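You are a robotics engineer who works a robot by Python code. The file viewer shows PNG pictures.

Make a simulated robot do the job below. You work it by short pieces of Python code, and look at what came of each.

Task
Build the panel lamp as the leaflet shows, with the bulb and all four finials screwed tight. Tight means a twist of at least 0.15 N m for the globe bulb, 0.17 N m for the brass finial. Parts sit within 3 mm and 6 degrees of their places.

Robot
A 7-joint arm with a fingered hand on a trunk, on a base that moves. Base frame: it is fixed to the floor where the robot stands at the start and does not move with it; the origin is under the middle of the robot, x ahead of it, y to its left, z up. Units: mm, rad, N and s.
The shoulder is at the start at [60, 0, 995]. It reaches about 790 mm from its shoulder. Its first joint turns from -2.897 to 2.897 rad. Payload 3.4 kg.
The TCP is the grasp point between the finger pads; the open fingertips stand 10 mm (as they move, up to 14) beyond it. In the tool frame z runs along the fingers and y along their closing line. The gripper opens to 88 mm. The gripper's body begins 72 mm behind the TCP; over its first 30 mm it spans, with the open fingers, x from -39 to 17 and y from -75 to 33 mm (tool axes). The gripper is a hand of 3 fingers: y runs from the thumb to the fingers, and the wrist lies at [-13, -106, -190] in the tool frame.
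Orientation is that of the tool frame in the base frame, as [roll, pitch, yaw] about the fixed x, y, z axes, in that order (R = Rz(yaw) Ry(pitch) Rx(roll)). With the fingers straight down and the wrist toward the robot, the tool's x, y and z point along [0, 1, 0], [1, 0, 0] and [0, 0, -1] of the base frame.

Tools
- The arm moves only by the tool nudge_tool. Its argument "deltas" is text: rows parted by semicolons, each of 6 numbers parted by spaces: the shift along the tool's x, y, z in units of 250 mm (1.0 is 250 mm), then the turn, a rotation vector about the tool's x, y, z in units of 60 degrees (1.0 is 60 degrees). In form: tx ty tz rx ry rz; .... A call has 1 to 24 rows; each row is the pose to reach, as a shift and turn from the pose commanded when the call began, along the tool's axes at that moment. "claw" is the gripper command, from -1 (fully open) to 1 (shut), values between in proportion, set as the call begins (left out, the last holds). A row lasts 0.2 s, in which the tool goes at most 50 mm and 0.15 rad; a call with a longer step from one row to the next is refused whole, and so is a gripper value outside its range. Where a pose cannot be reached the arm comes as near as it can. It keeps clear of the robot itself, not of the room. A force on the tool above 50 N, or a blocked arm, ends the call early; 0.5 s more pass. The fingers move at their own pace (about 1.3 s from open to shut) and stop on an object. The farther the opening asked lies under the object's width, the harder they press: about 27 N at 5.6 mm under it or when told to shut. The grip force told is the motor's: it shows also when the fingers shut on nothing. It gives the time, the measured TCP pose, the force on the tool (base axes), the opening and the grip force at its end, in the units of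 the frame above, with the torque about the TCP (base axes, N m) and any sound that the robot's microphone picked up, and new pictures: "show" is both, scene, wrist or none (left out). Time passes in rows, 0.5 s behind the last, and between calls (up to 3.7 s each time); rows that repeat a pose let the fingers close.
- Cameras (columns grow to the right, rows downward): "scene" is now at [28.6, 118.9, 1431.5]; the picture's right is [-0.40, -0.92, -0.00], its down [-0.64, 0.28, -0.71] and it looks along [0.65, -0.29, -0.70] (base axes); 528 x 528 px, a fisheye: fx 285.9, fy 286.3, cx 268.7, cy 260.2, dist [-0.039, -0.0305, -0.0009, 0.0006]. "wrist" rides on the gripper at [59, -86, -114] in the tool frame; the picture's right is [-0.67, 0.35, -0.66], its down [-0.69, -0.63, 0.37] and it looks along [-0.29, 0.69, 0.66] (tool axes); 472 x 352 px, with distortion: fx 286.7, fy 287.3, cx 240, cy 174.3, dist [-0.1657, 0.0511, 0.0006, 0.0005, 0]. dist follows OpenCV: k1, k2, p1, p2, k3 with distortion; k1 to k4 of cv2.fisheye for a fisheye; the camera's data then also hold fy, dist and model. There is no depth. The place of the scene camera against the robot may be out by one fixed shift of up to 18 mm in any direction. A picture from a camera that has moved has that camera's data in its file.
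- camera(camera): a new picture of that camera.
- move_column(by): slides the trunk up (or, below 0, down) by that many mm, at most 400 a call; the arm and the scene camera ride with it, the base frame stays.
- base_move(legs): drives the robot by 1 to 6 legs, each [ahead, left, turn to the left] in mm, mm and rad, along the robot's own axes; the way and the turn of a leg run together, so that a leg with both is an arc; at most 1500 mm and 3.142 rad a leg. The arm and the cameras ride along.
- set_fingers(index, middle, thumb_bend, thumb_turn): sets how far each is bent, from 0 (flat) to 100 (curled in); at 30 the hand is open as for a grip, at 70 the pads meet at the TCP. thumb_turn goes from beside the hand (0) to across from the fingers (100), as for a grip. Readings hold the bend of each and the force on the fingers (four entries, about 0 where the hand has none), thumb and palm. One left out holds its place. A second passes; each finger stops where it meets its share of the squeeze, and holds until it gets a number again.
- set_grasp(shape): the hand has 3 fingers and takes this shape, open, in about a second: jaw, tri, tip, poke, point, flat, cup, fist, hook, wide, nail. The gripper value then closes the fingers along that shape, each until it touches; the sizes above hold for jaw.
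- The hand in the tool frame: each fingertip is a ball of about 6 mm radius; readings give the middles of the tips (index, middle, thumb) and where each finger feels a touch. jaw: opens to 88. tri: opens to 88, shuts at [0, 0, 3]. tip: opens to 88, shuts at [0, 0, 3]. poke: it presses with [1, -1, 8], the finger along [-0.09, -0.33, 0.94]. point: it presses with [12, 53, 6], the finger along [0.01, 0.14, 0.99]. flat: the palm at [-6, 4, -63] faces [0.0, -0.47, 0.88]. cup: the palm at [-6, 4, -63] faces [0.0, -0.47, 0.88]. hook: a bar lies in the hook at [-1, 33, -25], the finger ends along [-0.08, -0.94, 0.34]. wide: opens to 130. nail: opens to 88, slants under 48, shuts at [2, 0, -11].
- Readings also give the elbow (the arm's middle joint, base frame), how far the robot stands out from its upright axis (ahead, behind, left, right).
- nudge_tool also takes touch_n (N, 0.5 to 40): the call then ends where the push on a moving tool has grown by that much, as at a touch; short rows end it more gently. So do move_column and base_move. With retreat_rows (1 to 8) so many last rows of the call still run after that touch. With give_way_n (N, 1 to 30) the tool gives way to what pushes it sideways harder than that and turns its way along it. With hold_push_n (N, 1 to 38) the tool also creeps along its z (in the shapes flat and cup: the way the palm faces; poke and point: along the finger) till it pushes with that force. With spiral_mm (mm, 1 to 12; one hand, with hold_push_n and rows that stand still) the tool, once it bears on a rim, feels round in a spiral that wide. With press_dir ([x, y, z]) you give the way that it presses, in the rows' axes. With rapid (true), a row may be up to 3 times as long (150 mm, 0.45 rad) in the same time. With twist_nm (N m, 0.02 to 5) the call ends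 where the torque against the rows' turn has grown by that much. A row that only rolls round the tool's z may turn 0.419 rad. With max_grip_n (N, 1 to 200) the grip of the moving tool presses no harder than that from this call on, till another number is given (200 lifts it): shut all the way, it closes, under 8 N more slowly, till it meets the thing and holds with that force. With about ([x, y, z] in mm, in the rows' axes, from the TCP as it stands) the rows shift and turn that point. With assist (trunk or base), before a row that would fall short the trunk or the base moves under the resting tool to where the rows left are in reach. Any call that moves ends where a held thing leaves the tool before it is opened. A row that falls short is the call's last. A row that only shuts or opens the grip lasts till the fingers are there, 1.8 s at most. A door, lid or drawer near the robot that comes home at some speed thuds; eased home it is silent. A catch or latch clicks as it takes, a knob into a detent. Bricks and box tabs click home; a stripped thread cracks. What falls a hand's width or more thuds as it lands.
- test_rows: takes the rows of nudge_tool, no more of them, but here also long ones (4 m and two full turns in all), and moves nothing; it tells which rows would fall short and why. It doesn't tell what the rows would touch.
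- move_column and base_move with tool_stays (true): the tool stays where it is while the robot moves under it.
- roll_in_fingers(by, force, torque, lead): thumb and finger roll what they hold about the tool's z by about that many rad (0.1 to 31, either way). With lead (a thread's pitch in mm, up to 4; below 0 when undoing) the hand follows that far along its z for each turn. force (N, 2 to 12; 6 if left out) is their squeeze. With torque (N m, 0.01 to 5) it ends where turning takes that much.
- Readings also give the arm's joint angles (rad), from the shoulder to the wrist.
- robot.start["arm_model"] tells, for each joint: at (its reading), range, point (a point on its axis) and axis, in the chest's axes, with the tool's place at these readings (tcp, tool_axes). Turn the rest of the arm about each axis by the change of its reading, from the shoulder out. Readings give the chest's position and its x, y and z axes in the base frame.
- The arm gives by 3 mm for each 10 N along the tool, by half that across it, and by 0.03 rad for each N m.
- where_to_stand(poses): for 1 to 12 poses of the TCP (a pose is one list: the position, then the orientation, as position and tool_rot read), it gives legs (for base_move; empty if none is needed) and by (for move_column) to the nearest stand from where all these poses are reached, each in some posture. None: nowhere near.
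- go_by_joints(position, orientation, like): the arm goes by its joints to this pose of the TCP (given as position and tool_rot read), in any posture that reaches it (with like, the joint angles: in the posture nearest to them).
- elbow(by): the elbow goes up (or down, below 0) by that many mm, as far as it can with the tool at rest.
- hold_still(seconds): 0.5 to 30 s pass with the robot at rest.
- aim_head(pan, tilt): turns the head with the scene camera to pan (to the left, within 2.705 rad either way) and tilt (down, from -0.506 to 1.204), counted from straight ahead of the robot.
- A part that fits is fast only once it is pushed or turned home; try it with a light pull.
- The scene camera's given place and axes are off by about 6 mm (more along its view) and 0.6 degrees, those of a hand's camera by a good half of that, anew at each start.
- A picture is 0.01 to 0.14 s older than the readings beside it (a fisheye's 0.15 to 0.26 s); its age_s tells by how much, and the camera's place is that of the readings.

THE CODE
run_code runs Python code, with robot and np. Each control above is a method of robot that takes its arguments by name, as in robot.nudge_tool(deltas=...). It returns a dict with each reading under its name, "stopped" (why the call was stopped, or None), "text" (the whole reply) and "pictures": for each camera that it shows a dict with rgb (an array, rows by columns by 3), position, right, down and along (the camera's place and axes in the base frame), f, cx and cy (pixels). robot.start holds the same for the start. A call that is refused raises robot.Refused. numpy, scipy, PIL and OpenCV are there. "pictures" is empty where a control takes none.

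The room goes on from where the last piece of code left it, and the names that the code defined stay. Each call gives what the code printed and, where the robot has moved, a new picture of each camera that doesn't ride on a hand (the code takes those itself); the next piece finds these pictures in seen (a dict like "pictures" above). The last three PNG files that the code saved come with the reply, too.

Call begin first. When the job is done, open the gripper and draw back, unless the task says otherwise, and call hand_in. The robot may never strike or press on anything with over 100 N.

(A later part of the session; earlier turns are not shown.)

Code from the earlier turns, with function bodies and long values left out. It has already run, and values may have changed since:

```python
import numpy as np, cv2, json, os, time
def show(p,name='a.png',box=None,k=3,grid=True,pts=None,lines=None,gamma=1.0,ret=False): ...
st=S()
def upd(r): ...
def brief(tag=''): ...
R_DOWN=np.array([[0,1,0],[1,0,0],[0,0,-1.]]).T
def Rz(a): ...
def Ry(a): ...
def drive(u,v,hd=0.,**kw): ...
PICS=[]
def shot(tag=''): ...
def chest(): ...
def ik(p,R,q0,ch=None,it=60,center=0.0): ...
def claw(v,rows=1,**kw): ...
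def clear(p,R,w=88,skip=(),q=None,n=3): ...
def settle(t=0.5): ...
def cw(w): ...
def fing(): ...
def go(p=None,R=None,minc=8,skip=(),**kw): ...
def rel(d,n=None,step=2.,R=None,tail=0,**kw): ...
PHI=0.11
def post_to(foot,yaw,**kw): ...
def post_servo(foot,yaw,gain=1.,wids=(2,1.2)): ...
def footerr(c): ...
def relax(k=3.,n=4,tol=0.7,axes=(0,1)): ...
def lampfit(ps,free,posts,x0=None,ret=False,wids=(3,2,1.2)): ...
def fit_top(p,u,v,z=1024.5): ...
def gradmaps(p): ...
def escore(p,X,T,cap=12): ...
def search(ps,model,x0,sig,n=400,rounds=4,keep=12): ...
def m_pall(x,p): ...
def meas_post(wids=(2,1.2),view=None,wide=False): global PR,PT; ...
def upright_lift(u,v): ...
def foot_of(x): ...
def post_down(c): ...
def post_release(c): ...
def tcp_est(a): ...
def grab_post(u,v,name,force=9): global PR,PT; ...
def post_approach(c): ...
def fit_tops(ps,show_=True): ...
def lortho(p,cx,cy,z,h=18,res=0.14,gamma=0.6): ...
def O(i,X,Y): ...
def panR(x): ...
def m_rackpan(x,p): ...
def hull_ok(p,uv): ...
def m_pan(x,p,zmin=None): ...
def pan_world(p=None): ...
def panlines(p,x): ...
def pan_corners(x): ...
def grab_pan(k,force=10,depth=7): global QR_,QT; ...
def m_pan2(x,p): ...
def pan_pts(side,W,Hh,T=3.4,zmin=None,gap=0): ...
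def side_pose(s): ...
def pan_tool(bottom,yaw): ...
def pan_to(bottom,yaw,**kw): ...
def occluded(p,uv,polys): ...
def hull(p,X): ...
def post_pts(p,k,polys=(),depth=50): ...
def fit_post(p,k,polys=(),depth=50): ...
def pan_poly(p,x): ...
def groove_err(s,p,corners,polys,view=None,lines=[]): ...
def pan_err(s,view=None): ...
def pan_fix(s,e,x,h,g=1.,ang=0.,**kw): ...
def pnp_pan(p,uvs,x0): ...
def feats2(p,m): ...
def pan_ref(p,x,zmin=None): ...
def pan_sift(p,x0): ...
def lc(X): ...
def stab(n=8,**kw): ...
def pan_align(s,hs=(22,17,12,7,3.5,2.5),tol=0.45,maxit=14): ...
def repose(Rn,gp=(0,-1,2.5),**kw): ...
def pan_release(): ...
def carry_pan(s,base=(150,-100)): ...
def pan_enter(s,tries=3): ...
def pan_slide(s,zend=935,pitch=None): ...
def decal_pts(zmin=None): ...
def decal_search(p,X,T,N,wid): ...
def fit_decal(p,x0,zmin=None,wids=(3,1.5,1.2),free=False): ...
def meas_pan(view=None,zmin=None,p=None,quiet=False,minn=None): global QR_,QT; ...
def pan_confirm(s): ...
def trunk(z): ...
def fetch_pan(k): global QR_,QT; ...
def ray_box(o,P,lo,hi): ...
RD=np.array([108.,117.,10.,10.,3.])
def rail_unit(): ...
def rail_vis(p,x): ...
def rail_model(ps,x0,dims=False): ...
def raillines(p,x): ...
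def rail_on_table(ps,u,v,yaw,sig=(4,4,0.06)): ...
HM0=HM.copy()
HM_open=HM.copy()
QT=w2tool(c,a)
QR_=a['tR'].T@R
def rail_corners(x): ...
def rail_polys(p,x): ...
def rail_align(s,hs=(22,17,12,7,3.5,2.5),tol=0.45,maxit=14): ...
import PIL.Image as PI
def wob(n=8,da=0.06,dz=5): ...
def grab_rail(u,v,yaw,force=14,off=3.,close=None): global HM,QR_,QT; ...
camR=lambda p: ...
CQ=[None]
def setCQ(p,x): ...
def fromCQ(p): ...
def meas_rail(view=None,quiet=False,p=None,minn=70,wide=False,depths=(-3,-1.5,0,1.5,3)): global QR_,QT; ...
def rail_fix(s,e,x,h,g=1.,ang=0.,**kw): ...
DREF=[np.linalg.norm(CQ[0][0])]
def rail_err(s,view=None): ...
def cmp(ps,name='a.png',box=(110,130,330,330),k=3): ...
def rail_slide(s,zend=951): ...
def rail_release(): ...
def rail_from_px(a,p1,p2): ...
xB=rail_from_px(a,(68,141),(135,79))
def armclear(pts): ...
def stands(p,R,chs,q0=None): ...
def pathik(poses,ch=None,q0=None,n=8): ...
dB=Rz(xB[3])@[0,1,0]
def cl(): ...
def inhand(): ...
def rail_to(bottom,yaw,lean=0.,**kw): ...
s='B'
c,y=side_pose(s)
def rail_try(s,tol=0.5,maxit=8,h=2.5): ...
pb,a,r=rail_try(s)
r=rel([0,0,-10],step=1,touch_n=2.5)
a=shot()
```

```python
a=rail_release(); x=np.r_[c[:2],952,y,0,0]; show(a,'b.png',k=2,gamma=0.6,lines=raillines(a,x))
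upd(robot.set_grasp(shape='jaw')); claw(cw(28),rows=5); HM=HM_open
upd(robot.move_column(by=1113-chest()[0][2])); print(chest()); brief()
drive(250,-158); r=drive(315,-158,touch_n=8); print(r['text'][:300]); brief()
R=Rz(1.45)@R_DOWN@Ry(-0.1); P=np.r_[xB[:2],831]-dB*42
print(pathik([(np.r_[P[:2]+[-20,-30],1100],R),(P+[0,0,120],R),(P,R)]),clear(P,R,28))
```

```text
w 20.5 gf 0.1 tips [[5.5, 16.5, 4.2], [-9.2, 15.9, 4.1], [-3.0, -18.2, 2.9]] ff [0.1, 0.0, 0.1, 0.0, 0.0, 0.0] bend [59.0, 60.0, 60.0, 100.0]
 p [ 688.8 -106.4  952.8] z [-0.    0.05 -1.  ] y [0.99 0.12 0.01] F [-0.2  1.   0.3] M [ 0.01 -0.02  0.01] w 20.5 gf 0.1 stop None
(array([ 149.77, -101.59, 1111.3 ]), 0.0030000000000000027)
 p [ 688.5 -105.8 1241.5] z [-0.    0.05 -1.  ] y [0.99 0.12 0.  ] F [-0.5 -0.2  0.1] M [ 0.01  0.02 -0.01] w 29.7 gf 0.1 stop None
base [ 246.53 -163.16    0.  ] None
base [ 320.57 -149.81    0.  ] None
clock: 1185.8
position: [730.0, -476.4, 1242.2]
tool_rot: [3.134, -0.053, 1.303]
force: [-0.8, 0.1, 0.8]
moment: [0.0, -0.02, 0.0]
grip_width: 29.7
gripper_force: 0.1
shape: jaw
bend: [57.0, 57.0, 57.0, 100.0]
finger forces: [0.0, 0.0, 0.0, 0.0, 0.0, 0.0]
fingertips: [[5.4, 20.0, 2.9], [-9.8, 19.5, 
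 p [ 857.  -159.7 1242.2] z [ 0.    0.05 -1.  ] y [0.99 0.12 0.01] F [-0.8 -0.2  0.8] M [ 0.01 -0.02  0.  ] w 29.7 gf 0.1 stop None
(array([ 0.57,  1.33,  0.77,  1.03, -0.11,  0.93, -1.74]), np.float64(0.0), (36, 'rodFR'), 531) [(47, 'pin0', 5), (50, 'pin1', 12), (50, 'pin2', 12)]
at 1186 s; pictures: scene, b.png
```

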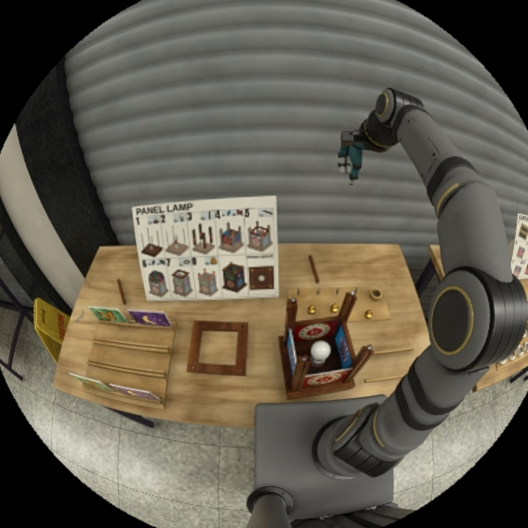

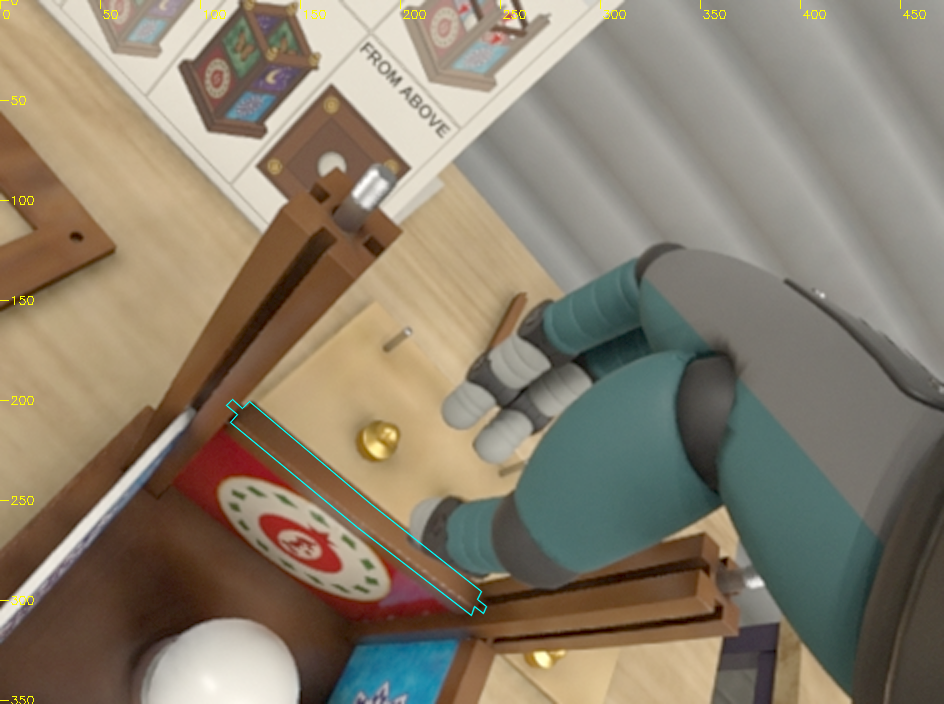

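```python
ac=lambda:armclear(ik(st.p,st.R,st.q)[2])
go(np.r_[P[:2]+[-30,-30],1120],Rz(0.8)@R_DOWN,step=25,astep=0.1,quiet=True); print(st.q,ac(),chest())
go(P+[0,0,150],R,step=20,astep=0.08,quiet=True); print(st.q,ac(),chest())
print(pathik([(P,R)]))
go(P+[0,0,60],R,step=15,quiet=True); print(st.q,ac(),chest()); settle()
a=shot('rail'); x,info=rail_on_table([a],xB[0],xB[1],xB[3],(2.5,2.5,0.04)); print(x,info); show(a,'a.png',k=2,lines=raillines(a,x))
```

```text
[ 0.81  0.55  0.83  1.33  0.13  1.02 -0.98] (126, 'postFR') (array([ 316.68, -155.55, 1111.2 ]), 0.0030000000000000027)
[ 0.61  1.04  0.84  1.07 -0.06  1.14 -1.59] (77, 'rodFR') (array([ 316.99, -155.53, 1111.2 ]), 0.0030000000000000027)
(array([ 0.57,  1.33,  0.77,  1.03, -0.11,  0.93, -1.74]), np.float64(0.0), (36, 'rodFR'), 531)
[ 0.6   1.19  0.79  1.1  -0.08  0.99 -1.68] (57, 'rodFR') (array([ 316.9 , -155.57, 1111.2 ]), 0.0030000000000000027)
[ 953.78 -143.67  830.5    -1.48    0.      0.  ] (73, 0.39)
at 1192 s; pictures: scene, a.png
```

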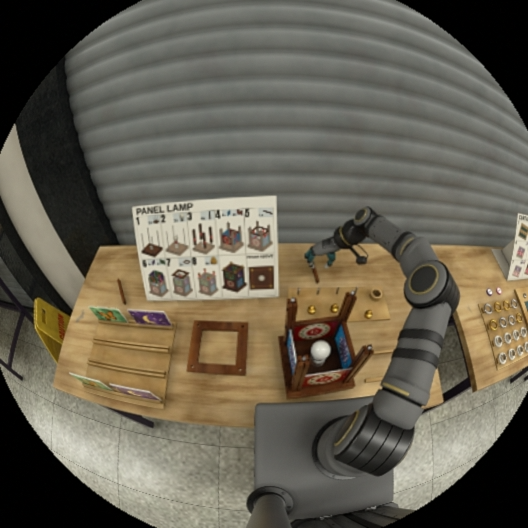

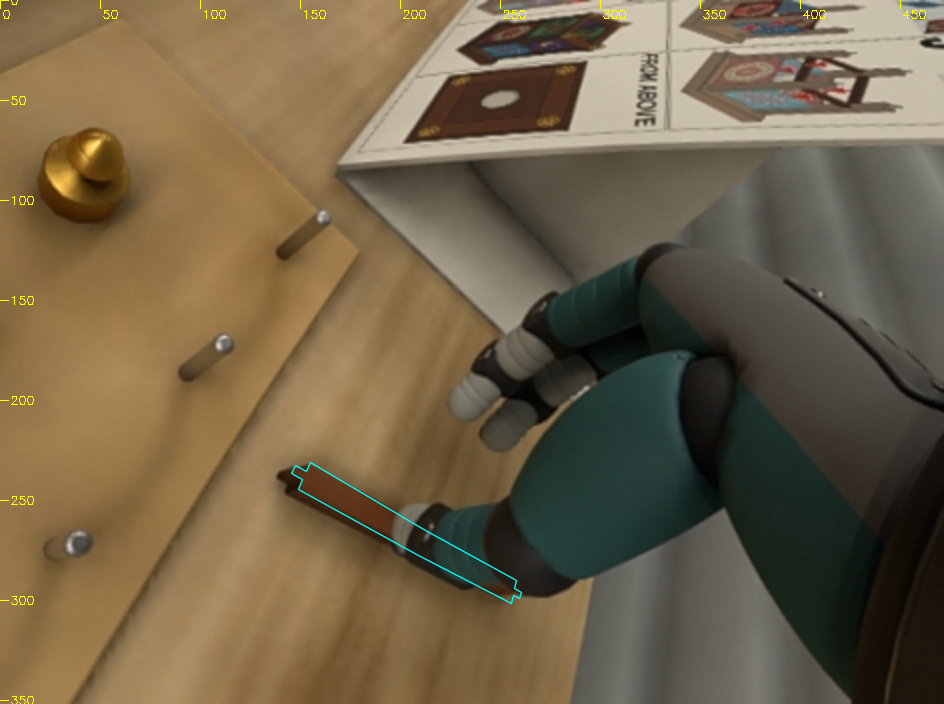

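```python
P=np.r_[xB[:2],831]-dB*38+R@[0,1,0]
rel(P+[0,0,8]-tcp_est(a),R=R,step=8,tail=1); print(ac()); r=rel([0,0,-13],step=0.7,touch_n=2.5); brief()
rel([0,0,0.8],tail=1); claw(1,rows=8,max_grip_n=6); fing(); brief(); HM=HM0
a=shot(); 
rel([0,0,6],step=2); fing(); b=shot(); cmp([a,b],box=(120,100,472,352),k=2)
```

```text
(38, 'rodFR')
 p [ 914.7 -145.1  830.9] z [ 0.1  -0.01 -0.99] y [0.12 0.99 0.  ] F [-0.7 -0.2  3.4] M [ 0.06 -0.01  0.01] w 28.9 gf 0.1 stop stopped in row 16: the force on the tool changed by as much as was asked; the commanded pose now lies on the row's line, as far along as the tool got
w 4.1 gf 5.7 tips [[6.3, 8.2, 4.3], [-8.8, 7.5, 2.7], [-0.1, -10.6, 3.1]] ff [4.2, 2.2, 0.1, 0.0, 6.2, 0.1] bend [68.0, 68.0, 67.0, 100.0]
 p [ 914.7 -145.9  830.8] z [ 0.1  -0.01 -0.99] y [0.12 0.99 0.  ] F [-0.1  0.1  0.5] M [-0.01 -0.02  0.03] w 4.1 gf 5.7 stop None
w 4.1 gf 5.9 tips [[6.3, 8.2, 4.3], [-8.8, 7.5, 2.7], [-0.1, -10.6, 3.1]] ff [3.9, 2.2, 0.0, 0.1, 6.2, 0.0] bend [68.0, 68.0, 67.0, 100.0]
at 1202 s; pictures: scene, a.png
```

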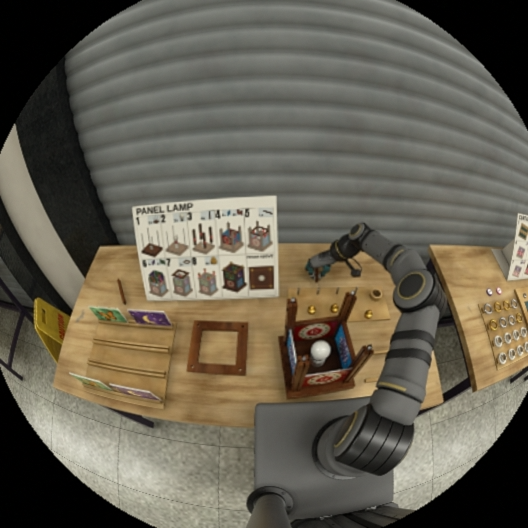

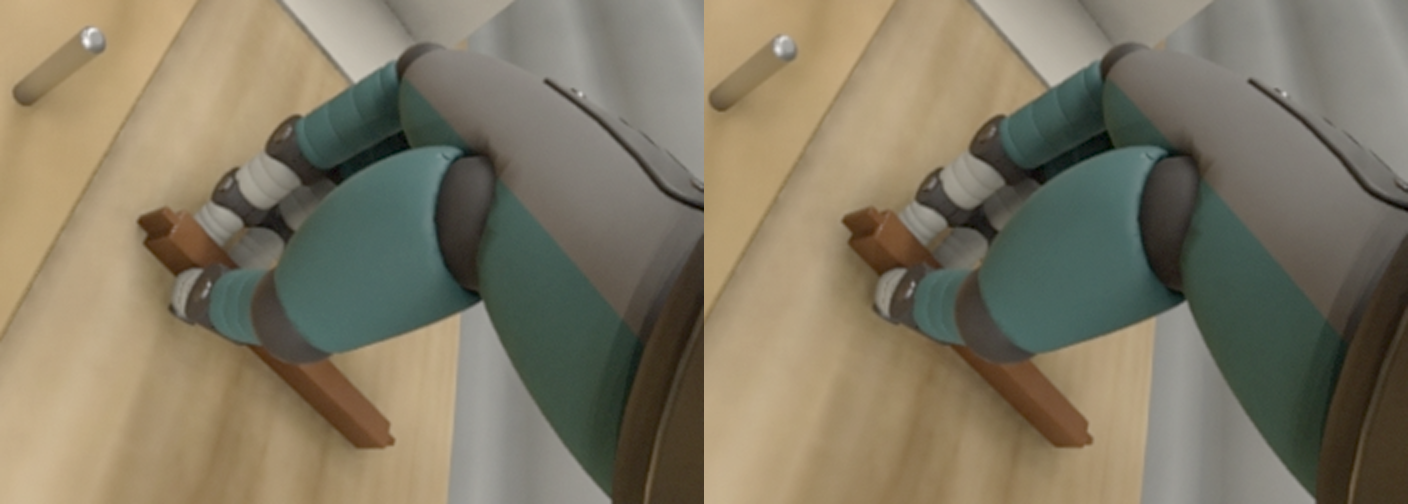

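```python
go([917,-198,st.p[2]],Rz(0.3)@R_DOWN@Ry(-0.1),step=8,astep=0.08,quiet=True); print(st.q,ac())
r=rel([0,0,-11],step=0.8,touch_n=2); brief()
claw(cw(28),rows=4); rel([0,0,32],step=6); HM=HM_open
go([928,-234,864],Rz(0.3)@R_DOWN,quiet=True); settle(); a=shot('rail')
x,info=rail_on_table([a],928,-234,0.3,(4,4,0.08)); print(x,info); show(a,'a.png',k=2,lines=raillines(a,x)); xB2=x
```

```text
[ 0.4   0.91  0.32  1.6   0.24  0.06 -0.85] (30, 'postBR')
 p [ 915.8 -196.   831.6] z [ 0.03 -0.1  -0.99] y [ 0.95  0.3  -0.  ] F [-0.2  0.1  1.1] M [ 0.03 -0.01 -0.02] w 4.7 gf 5.9 stop stopped in row 11: the force on the tool changed by as much as was asked; the commanded pose now lies on the row's line, as far along as the tool got
[ 927.15 -232.76  830.5     0.31    0.      0.  ] (128, 0.11)
at 1213 s; pictures: scene, a.png
```

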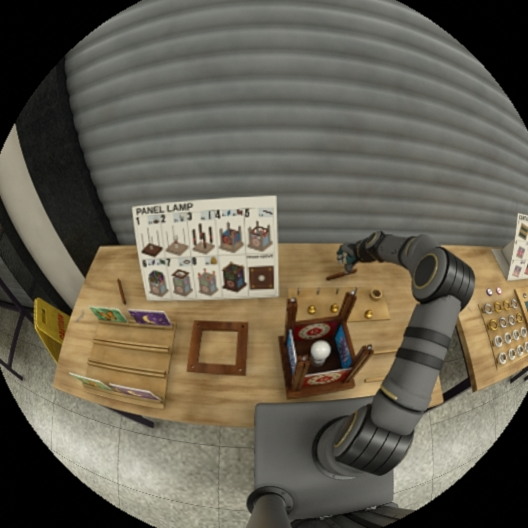

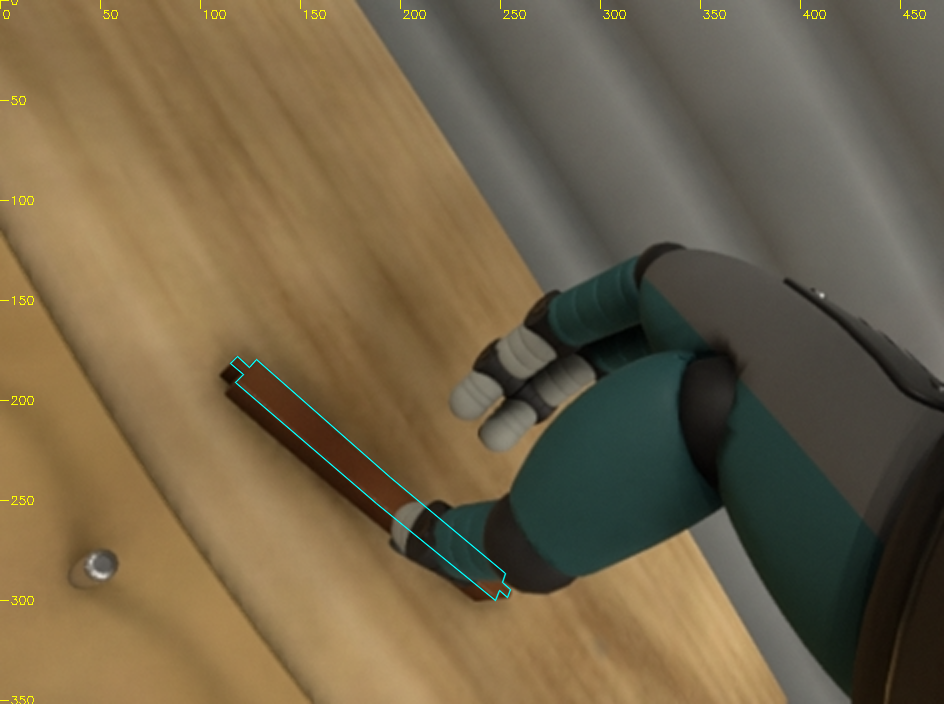

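```python
print(st.q,ac()); go([928,-234,930],quiet=True); print(st.q,ac())
r=drive(262,-158,tool_stays=True); brief(); print(st.q,ac(),chest())
RB=Rz(xB2[3])@R_DOWN; o=pathik([(np.r_[xB2[:2],830],RB)]); print(o)
assert o[2][0]>25 and o[1]<0.003
a=grab_rail(xB2[0],xB2[1],xB2[3],force=40,close=cl); print(st.q,ac())
rel([0,0,16],step=4); fing(); CQ[0]=None; meas_rail('a.png'); wob(4,da=0.05,dz=3)
```

```text
[ 0.56  0.94  0.41  1.46  0.23  0.27 -0.9 ] (74, 'rodBR')
[ 0.55  0.78  0.39  1.48  0.24  0.39 -0.83] (102, 'rodFR')
base [ 261.56 -165.47   -0.  ] None
 p [ 929.6 -235.4  929.7] z [-0. -0. -1.] y [ 0.96  0.29 -0.  ] F [ 0.6 -0.1  0.1] M [ 0.01 -0.02  0.03] w 28.9 gf 0.1 stop None
[ 0.39  0.98  0.29  1.1   0.18  0.54 -0.71] (90, 'rodBR') (array([ 259.2 , -163.96, 1113.  ]), -0.0010000000000000009)
(array([ 0.4 ,  1.21,  0.33,  1.04,  0.18,  0.39, -0.82]), np.float64(0.0), (43, 'postBR'), 530)
[ 927.35 -232.99  830.5     0.31    0.      0.  ] (127, 0.14)
 p [ 928.8 -229.5  829.7] z [-0.  0. -1.] y [0.95 0.3  0.  ] F [-0.6  0.2  0.5] M [ 0.02 -0.03  0.01] w 31.3 gf 0.0 stop stopped in row 15: the force on the tool changed by as much as was asked; the commanded pose now lies on the row's line, as far along as the tool got
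w 3.8 gf 10.8 tips [[6.5, 8.9, 4.8], [-9.5, 9.1, 3.6], [0.1, -8.9, 3.0]] ff [5.1, 5.5, 0.0, 0.1, 10.8, 0.0] bend [65.0, 66.0, 69.0, 100.0]
 p [ 929.2 -228.2  831.1] z [-0.  0. -1.] y [0.95 0.3  0.  ] F [-0.5  0.3  1.3] M [-0.02  0.01  0.01] w 3.8 gf 10.8 stop None
[ 0.4   1.21  0.34  1.04  0.18  0.39 -0.81] (40, 'postBR')
w 3.7 gf 10.1 tips [[6.5, 8.9, 4.8], [-10.1, 10.5, 3.7], [-0.4, -8.7, 2.4]] ff [5.4, 5.4, 0.1, 0.1, 10.8, 0.1] bend [65.0, 66.0, 69.0, 100.0]
top [ 929.62 -230.7   847.77] yaw 0.307 lean 0.118 roll 0.009 | cam [ -3.11  30.64 151.94] (115, 0.1) 5.09 5.09 NEW
yaw [0.003, 0.002, 0.002, 0.004]
std [0.02 0.01 0.02 0.08 0.1  0.13 0.  ] mean [ -3.08  30.64 151.91   0.24  11.94   0.59   3.7 ]
w 3.7 gf 10.5 tips [[6.2, 10.1, 4.8], [-10.1, 10.5, 3.7], [-0.4, -8.7, 2.4]] ff [5.5, 5.4, 0.0, 0.0, 10.8, 0.0] bend [65.0, 66.0, 69.0, 100.0]
at 1231 s; pictures: scene, a.png
```

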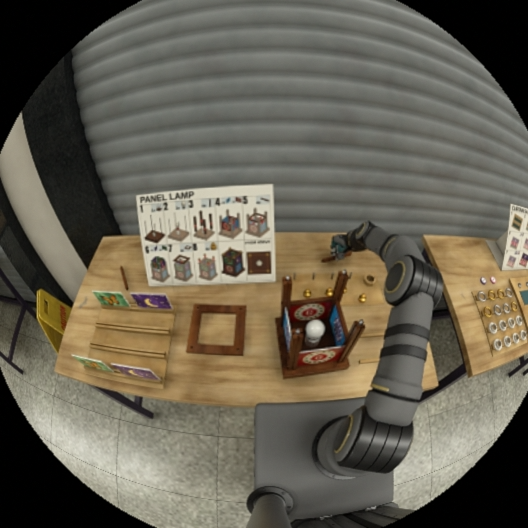

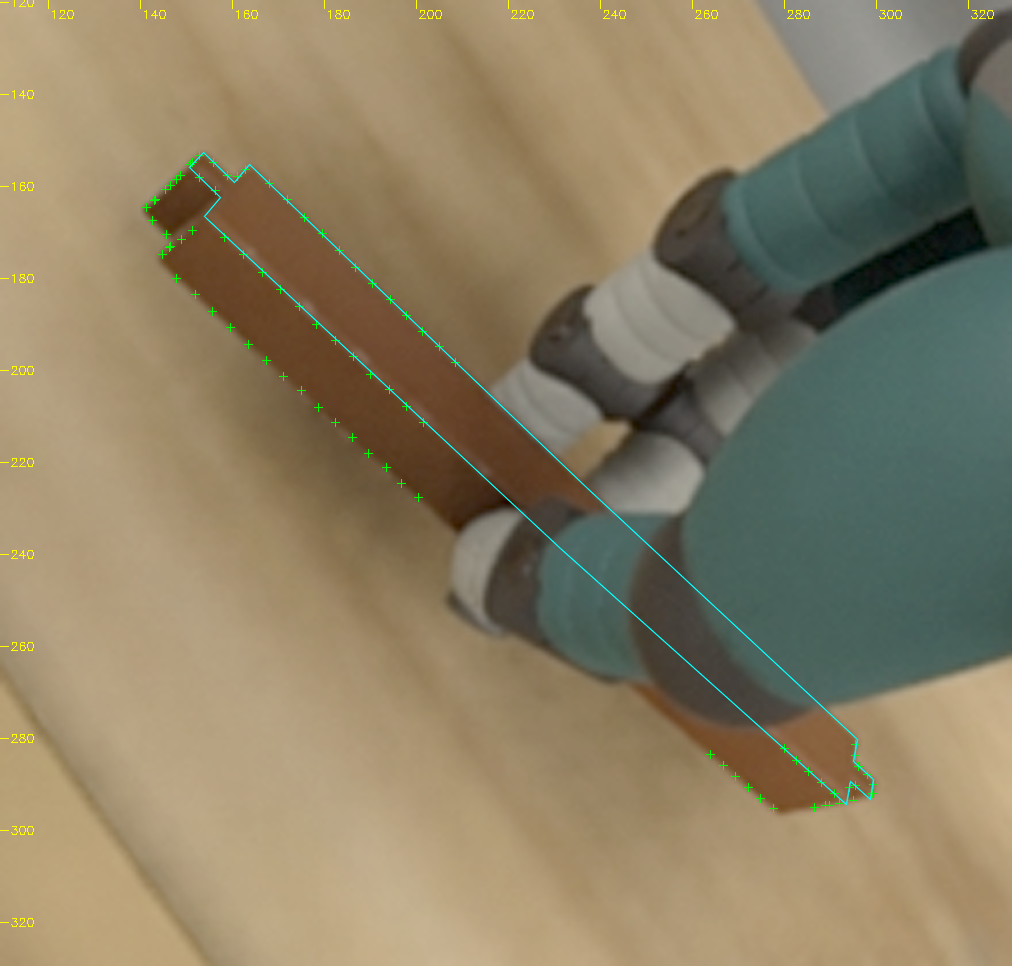

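```python
DREF[0]=np.linalg.norm(CQ[0][0])
go(np.r_[st.p[:2],930],quiet=True); go([880,-250,1120],quiet=True); go([780,-250,1130],Rz(PHI)@R_DOWN,quiet=True); meas_rail()
drive(200,-160); drive(140,-100); trunk(1000); meas_rail(); fing()
s='F'; c,y=side_pose(s)
R=Rz(y)@Ry(0.02)@QR_.T; P=c+[0,0,950]-R@QT; print(R[:,2],clear(P,R,16,q=st.q),pathik([(P+[0,0,160],R),(P,R)]))
rail_to(c+[0,0,1100],y,0.02,step=25,astep=0.1,quiet=True); meas_rail(); print(st.q)
rail_to(c+[0,0,1075],y,0.02,step=25,quiet=True); settle()
e,x=rail_align(s,hs=(20,13,7,4),maxit=5,tol=0.8)
e,x=rail_err(s,'a.png'); brief()
```

```text
top [ 781.64 -254.93 1129.53] yaw 0.113 lean 0.126 roll 0.007 | cam [ -2.62  30.6  152.24] (110, 0.08) 4.65 4.64 track
base [ 195.32 -157.49    0.  ] None
base [ 142.64 -101.63    0.  ] None
top [ 666.17 -192.67 1130.66] yaw 0.114 lean 0.134 roll 0.007 | cam [ -2.49  30.6  152.22] (118, 0.09) 4.84 4.88 track
w 3.9 gf 10.7 tips [[7.0, 9.2, 5.1], [-10.1, 10.5, 3.7], [-0.7, -8.1, 2.2]] ff [5.3, 5.4, 0.0, 0.0, 10.8, 0.0] bend [64.0, 66.0, 69.0, 100.0]
[ 0.11  0.01 -0.99] [(18, 'postFR', 16), (21, 'bulb', 4), (29, 'postFL', 22)] (array([ 0.35, -0.33,  0.14,  2.44,  0.74,  0.38, -0.91]), np.float64(0.0), (108, 'postFR'), 264)
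top [ 558.85 -123.85 1110.21] yaw 0.115 lean 0.034 roll 0.005 | cam [ -2.33  30.57 152.1 ] (101, 0.13) 4.68 4.69 track
[ 0.52 -0.45  0.22  2.    0.46  0.9  -0.55]
top [ 559.24 -124.93 1086.29] yaw 0.105 lean 0.019 roll -0.003 | cam [ -2.5   30.24 151.51] (103, 0.13) 4.66 4.69 track
  normal -0.46 -1.05 along 0.40 height 31.4 31.7 [(118, 0.2), array([ 0.9, -1. ]), (145, 0.21), array([ 0.9, -0.9])]
top [ 559.99 -124.78 1074.53] yaw 0.113 lean 0.024 roll -0.005 | cam [ -2.46  30.3  151.54] (107, 0.12) 4.18 4.19 track
  normal -0.07 0.34 along 0.14 height 19.5 20.1 [(118, 0.19), array([ 0.7, -0.8]), (153, 0.24), array([ 0.7, -0.6])]
top [ 560.8 -124.8 1067.1] yaw 0.113 lean 0.022 roll -0.002 | cam [ -2.47  30.19 151.24] (102, 0.15) 4.06 4.21 track
  normal 0.63 1.12 along -0.96 height 12.1 12.3 [(113, 0.19), array([ 0.9, -0. ]), (128, 0.28), array([0.7, 0.5])]
top [ 558.03 -124.84 1064.05] yaw 0.126 lean 0.007 roll 0.021 | cam [ -1.84  30.29 149.37] (110, 0.14) 4.28 4.26 track
  normal -2.29 -0.02 along 0.22 height 9.4 7.0 [(110, 0.28), array([ 1.5, -1. ]), (116, 0.22), array([ 1.4, -1. ])]
top [ 558.94 -124.09 1062.17] yaw 0.107 lean 0.004 roll 0.012 | cam [ -1.75  30.46 149.76] (108, 0.13) 4.50 4.59 track
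  normal 0.81 0.87 along -0.22 height 7.2 5.9 [(111, 0.22), array([ 0.2, -0.3]), (111, 0.2), array([0.1, 0.3])]
top [ 557.92 -124.7  1060.15] yaw 0.105 lean 0.001 roll 0.012 | cam [ -1.77  30.46 149.83] (105, 0.1) 4.33 4.46 track
  normal -0.20 -0.20 along 0.55 height 5.3 3.9 [(106, 0.19), array([ 0.3, -1.3]), (105, 0.19), array([ 0.2, -1.2])]
top [ 557.96 -124.73 1060.12] yaw 0.106 lean 0.001 roll 0.012 | cam [ -1.75  30.47 149.88] (109, 0.1) 4.22 4.31 track
  normal -0.21 -0.19 along 0.52 height 5.3 3.9 [(106, 0.17), array([ 0.3, -1.3]), (106, 0.18), array([ 0.2, -1.2])]
 p [ 557.9 -121.3 1056.9] z [ 0.13 -0.01 -0.99] y [0.99 0.08 0.13] F [-0.1 -0.8  0.4] M [-0.02  0.    0.02] w 4.0 gf 11.1 stop None
at 1248 s; pictures: scene, a.png
```

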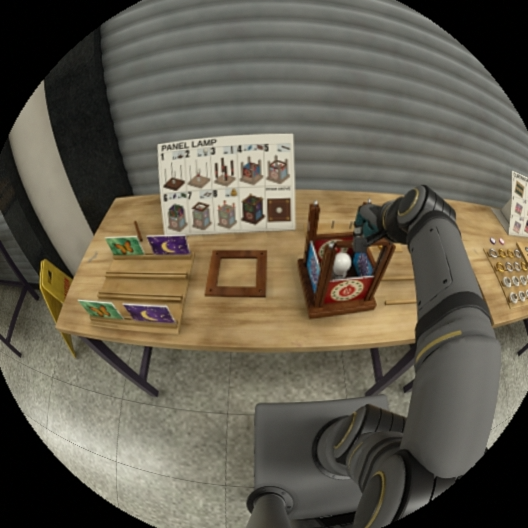

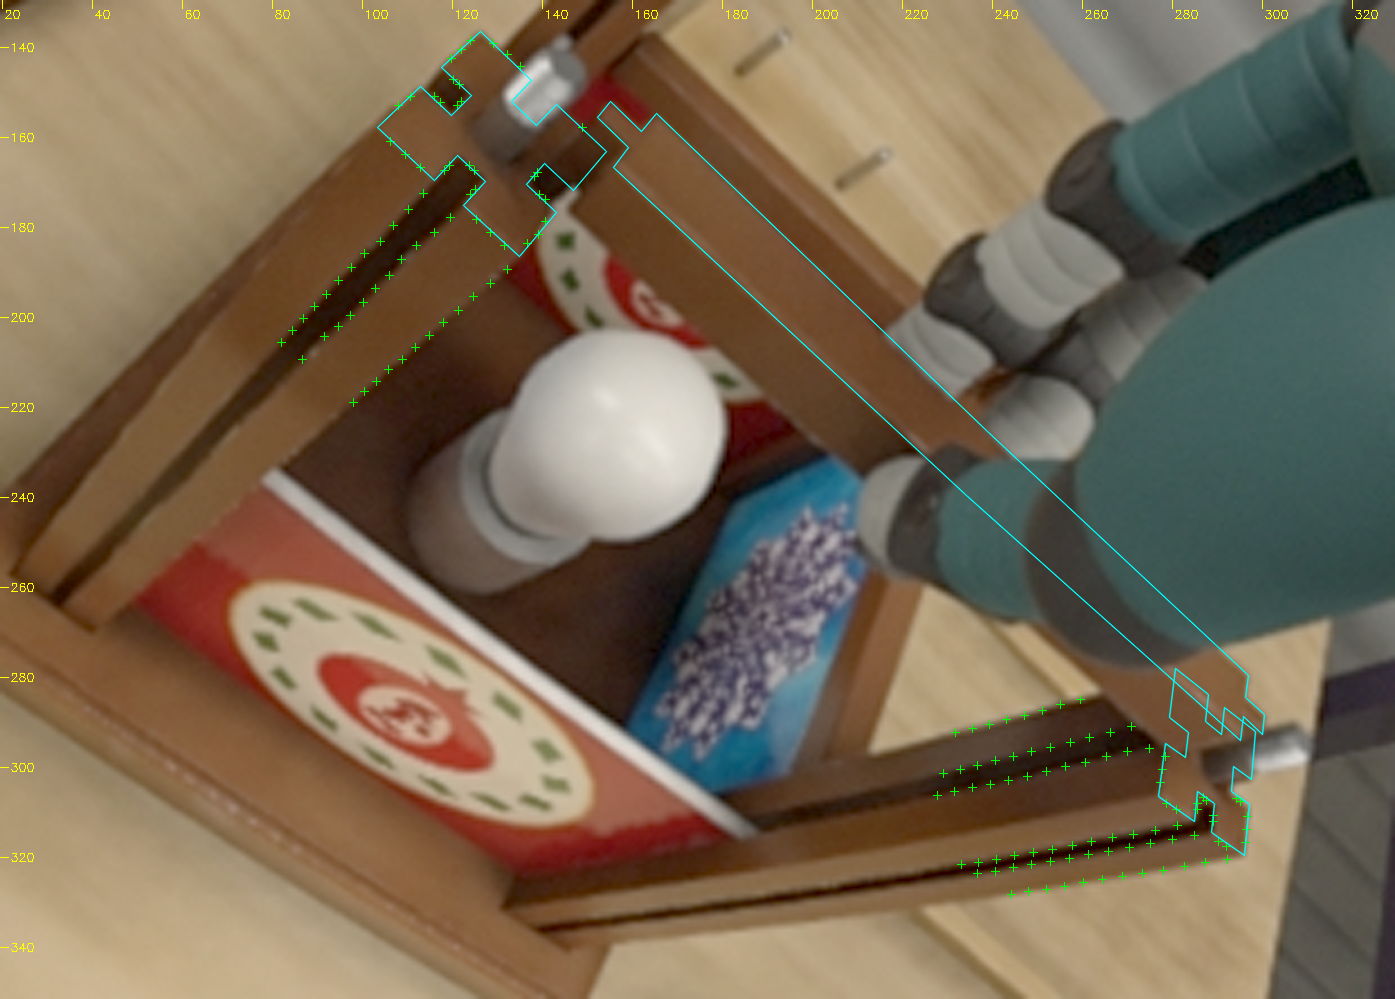

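```python
held=[p for p in PICS if p['tag']=='rail held']
now=held[-1]; cur=CQ[0]
ps=[held[-10],held[-6],now]
CQ[0]=None; 
QT0,QR0=QT,QR_
CQ[0]=cur; meas_rail(p=ps[0],wide=True); CQplain=CQ[0]
rows=[]
for box in ((135,145,185,195),(260,265,310,315)):
    rows.append(np.concatenate([show(p,box=box,k=8,gamma=0.55,ret=True,lines=raillines(p,fromCQ(p)),grid=False) for p in ps],1))
PI.fromarray(np.concatenate(rows,0)).save('a.png')
x=fromCQ(now); print(x); groove_err(s,now,rail_corners(x),rail_polys(now,x))
```

```text
top [ 781.66 -254.93 1129.52] yaw 0.113 lean 0.129 roll 0.007 | cam [ -2.62  30.6  152.26] (110, 0.08) 4.64 4.64 NEW
[ 559.51 -124.82 1058.12    0.08    0.     -0.01]
  normal 1.71 -1.08 along 0.70 height 2.8 4.4 [(106, 0.17), array([ 0.3, -1.3]), (103, 0.19), array([ 0.1, -1.1])]
at 1248 s; pictures: a.png
```

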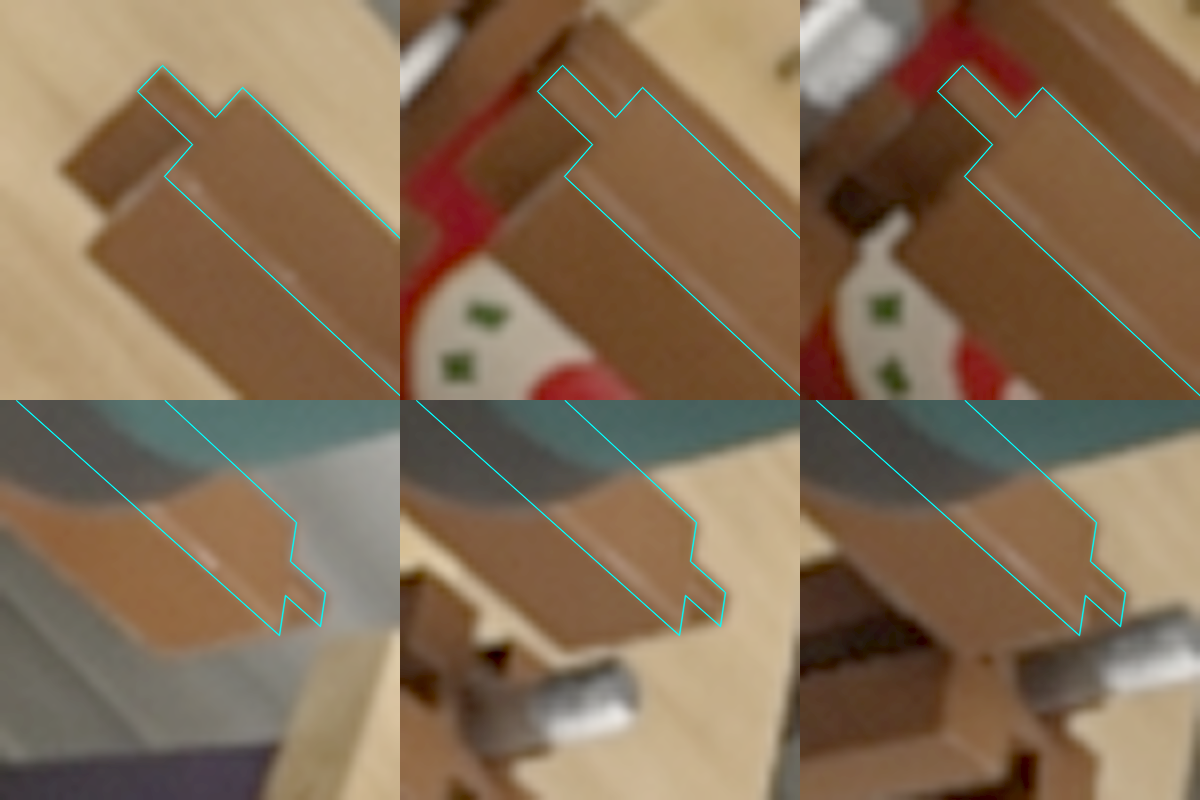

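```python
DE=[None]
def lockdepth(p):
    x=fromCQ(p); DE[0]=np.linalg.norm(rail_corners(x)-p['position'],axis=1); print('ends',DE[0])
def rail_err(s,view=None):
    p,x=meas_rail(quiet=True); polys=rail_polys(p,x); L=raillines(p,x); x=x.copy()
    d=rail_corners(x)-p['position']; n_=np.linalg.norm(d,axis=1); C=p['position']+d/n_[:,None]*(0.85*DE[0]+0.15*n_)[:,None]
    ax=C[0]-C[1]; x[3]=x[3]+((np.arctan2(ax[1],ax[0])-np.pi/2-x[3]+np.pi)%(2*np.pi)-np.pi); x[5]=np.arcsin(ax[2]/np.linalg.norm(ax)); x[:3]+=C.mean(0)-rail_corners(x).mean(0)
    print('depth dev',(n_-DE[0]).round(1),'len %.1f lean %.3f'%(np.linalg.norm(ax),x[4]),end='')
    return groove_err(s,p,C,polys,view,L),x
lockdepth(now)
pb,a,r=rail_try(s); fing(); cmp([pb,a])
```

```text
ends [149.48 192.38]
depth dev [-3.3 -0.5] len 117.2 lean 0.002  normal 1.49 -0.99 along 0.89 height 3.3 4.6 [(105, 0.23), array([ 0.3, -1.3]), (106, 0.2), array([ 0.2, -1.2])]
depth dev [-3.3 -0.4] len 117.1 lean 0.006  normal -0.33 -1.00 along 0.25 height 3.1 3.7 [(100, 0.21), array([ 1.1, -1. ]), (105, 0.21), array([ 1.3, -2. ])]
depth dev [-3.3 -0.5] len 117.2 lean 0.006  normal 0.38 -0.14 along -0.34 height 1.7 2.2 [(105, 0.17), array([ 0.7, -0.4]), (104, 0.22), array([ 0.8, -0.7])]
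 p [ 557.7 -122.1 1047.5] z [ 0.13  0.   -0.99] y [0.99 0.1  0.13] F [-0.5 -0.4  0.2] M [ 0.03  0.01 -0.04] w 4.0 gf 10.7 stop None
w 4.0 gf 10.7 tips [[7.0, 9.2, 5.1], [-10.1, 10.5, 3.7], [-0.7, -8.1, 2.2]] ff [4.7, 5.5, 0.0, 0.0, 11.3, 0.0] bend [64.0, 65.0, 69.0, 100.0]
at 1252 s; pictures: scene, a.png
```

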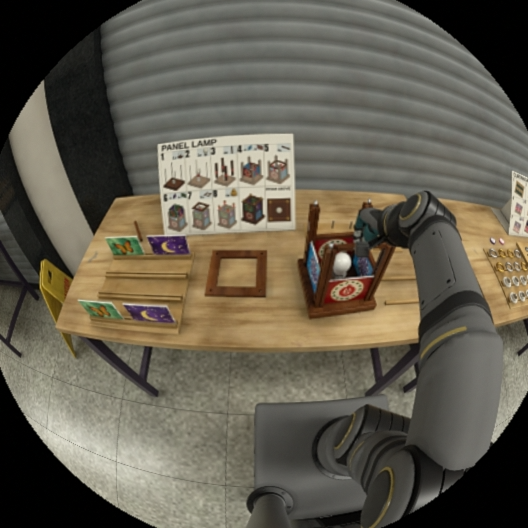

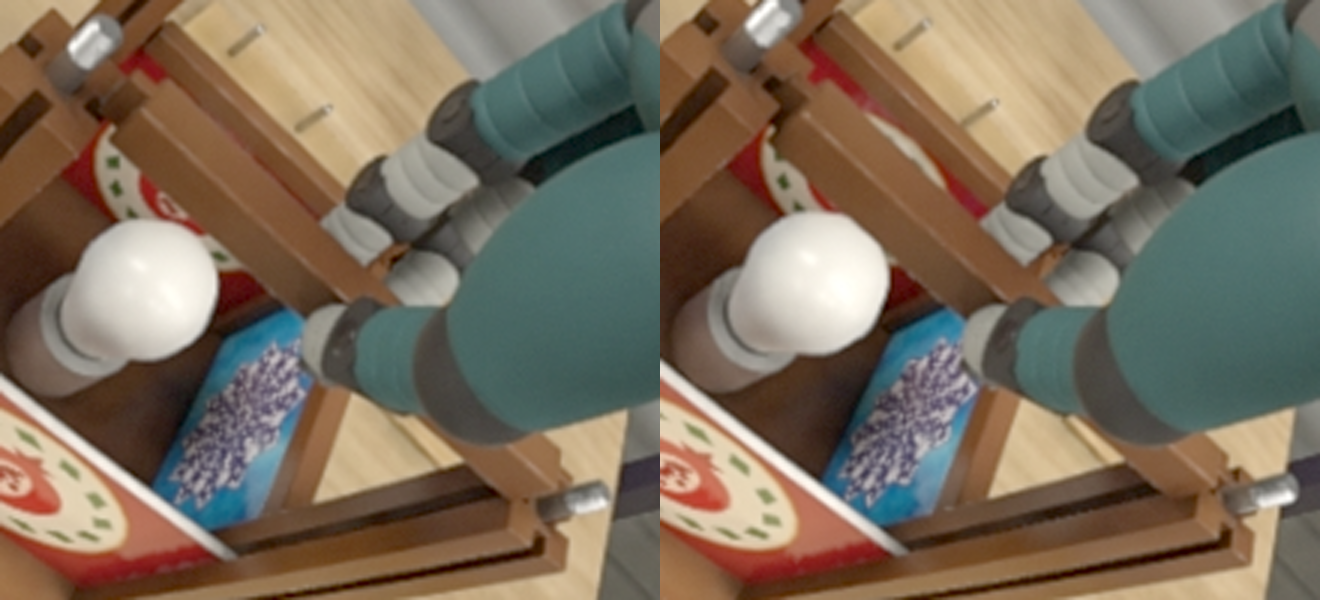

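```python
r=rel([0,0,-10],step=1,touch_n=2.5); brief(); a=shot(); cmp([pb,a],'b.png')
if not r.get('stopped'): print(rail_slide(s))
```

```text
p [ 557.9 -123.8 1039. ] z [ 0.13 -0.   -0.99] y [0.99 0.1  0.13] F [-0.   0.1  0.2] M [ 0.02 -0.02  0.06] w 4.0 gf 10.3 stop None
relaxed [-0.85  0.3   0.49] [ 557.84 -123.73 1038.8 ]
[(15, 'postFR', 16), (23, 'bulb', 4), (26, 'rodFR', 16)]
 p [ 558.  -122.3 1010.8] z [ 0.13 -0.   -0.99] y [0.99 0.1  0.13] F [-1.4 -0.8  0.1] M [0.01 0.02 0.  ] w 4.0 gf 10.8 stop None
relaxed [ 0.08 -0.21 -0.37] [ 558.21 -122.28 1009.2 ]
 p [ 557.6 -121.7  980.9] z [ 0.13 -0.   -0.99] y [0.99 0.1  0.13] F [-0.5  1.  -0.7] M [ 0.01 -0.01  0.  ] w 4.5 gf 10.5 stop None
relaxed [-0.02  0.2  -0.34] [ 557.4  -121.64  980.8 ]
 p [ 557.2 -121.1  958.9] z [ 0.13  0.   -0.99] y [0.99 0.1  0.13] F [0.1 0.2 1. ] M [ 0.03 -0.02  0.  ] w 4.5 gf 11.4 stop None
relaxed [ 0.11  0.07 -0.08] [ 557.3  -121.14  958.8 ]
 p [ 558.8 -123.4  951. ] z [ 0.13  0.   -0.99] y [0.99 0.1  0.13] F [ 0.3 -1.   1.6] M [ 0.01 -0.01 -0.01] w 4.5 gf 11.2 stop stopped in row 13: the force on the tool changed by as much as was asked; the commanded pose now lies on the row's line, as far along as the tool got
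w 4.5 gf 11.2 tips [[7.0, 9.2, 5.1], [-10.1, 10.5, 3.7], [-2.4, -6.7, 1.4]] ff [5.3, 5.6, 0.0, 0.0, 11.4, 0.0] bend [64.0, 65.0, 69.0, 100.0]
True
at 1270 s; pictures: scene, b.png, a.png
```

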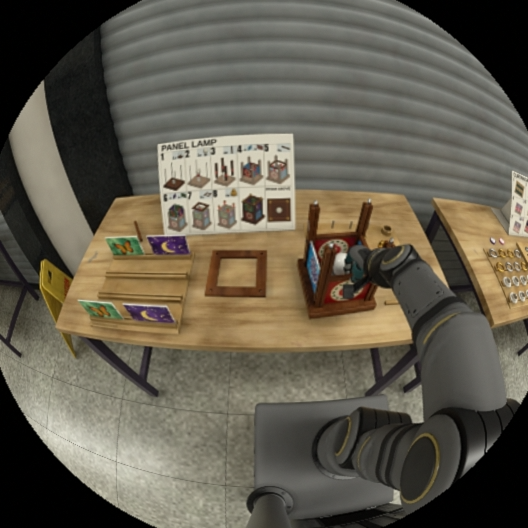

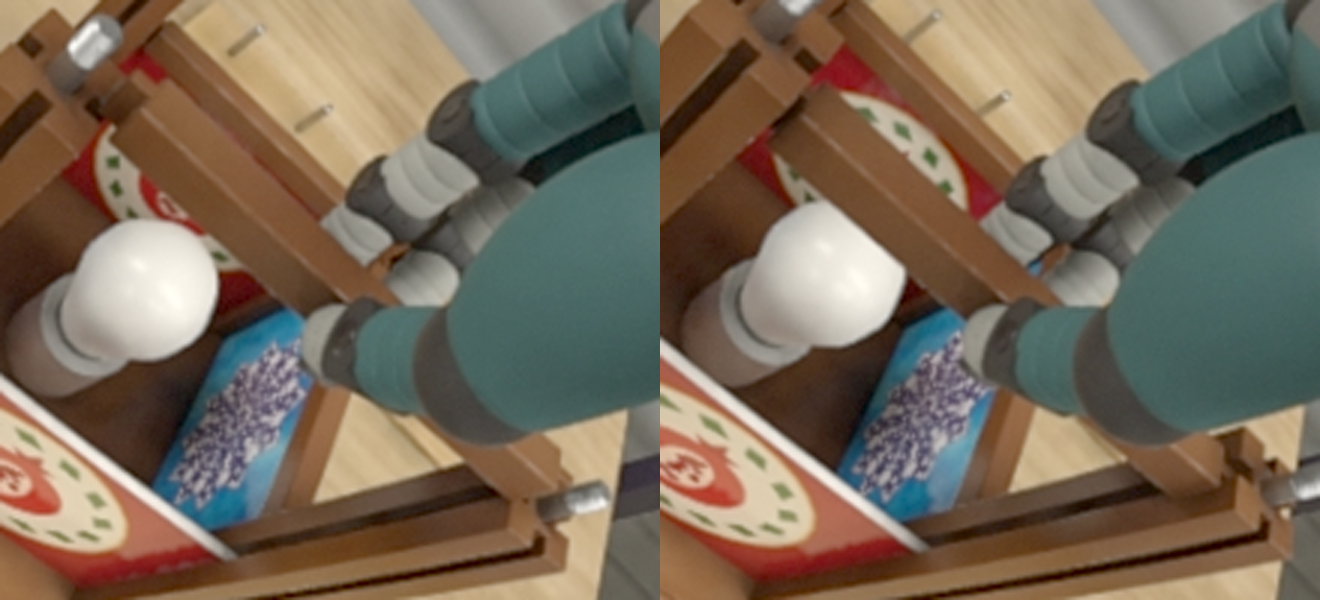

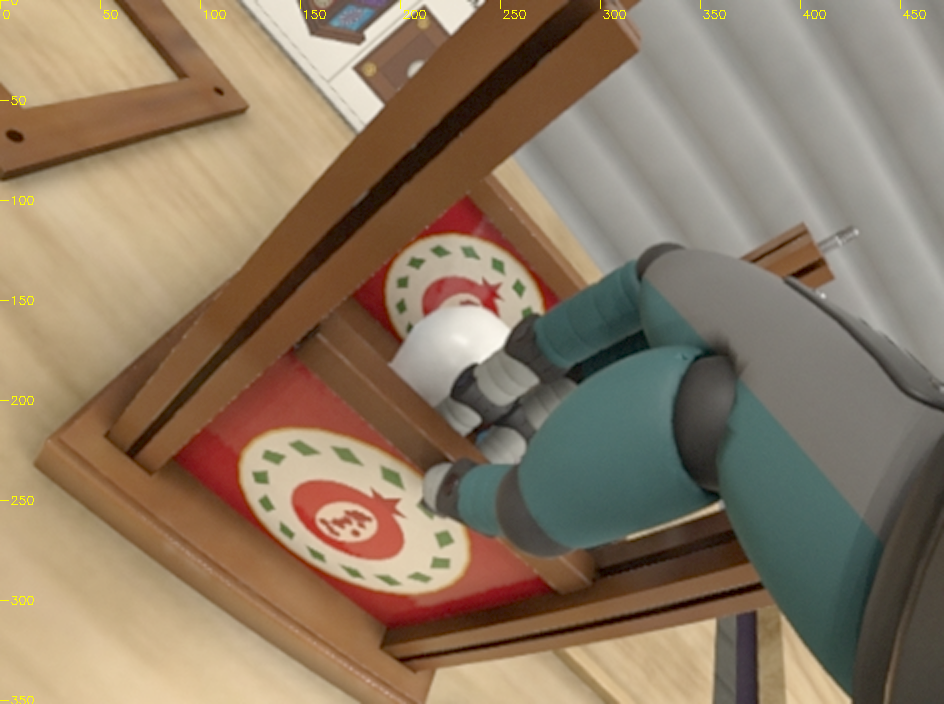

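```python
a=rail_release(); x=np.r_[c[:2],952,y,0,0]; show(a,'b.png',k=2,gamma=0.6,lines=raillines(a,x))
upd(robot.set_grasp(shape='jaw')); claw(cw(28),rows=5); HM=HM_open
go([600,st.p[1],1140],R_DOWN,quiet=True)
drive(190,380); brief()
go([760,470,1010],R_DOWN,quiet=True); settle(); a=shot('D'); show(a,'a.png',k=2.5,gamma=0.8); print(st.q)
```

```text
w 20.5 gf 0.0 tips [[5.0, 16.6, 3.7], [-8.5, 16.1, 3.5], [-4.2, -16.5, 1.7]] ff [0.0, 0.1, 0.0, 0.0, 0.0, 0.0] bend [60.0, 61.0, 60.0, 100.0]
 p [ 557.3 -122.3  952.2] z [ 0.13  0.   -0.99] y [0.99 0.1  0.13] F [-1.3  0.   0. ] M [ 0.02 -0.   -0.03] w 20.5 gf 0.0 stop None
base [192.29 378.09   0.01] None
 p [ 646.8  360.1 1140.7] z [-0.01  0.   -1.  ] y [ 1.   -0.   -0.01] F [ 0.2 -0.8 -0.1] M [ 0.02 -0.    0.  ] w 27.8 gf 0.1 stop None
[ 0.28  0.3   0.56  1.55 -0.44  0.73  0.46]
at 1285 s; pictures: scene, b.png, a.png
```

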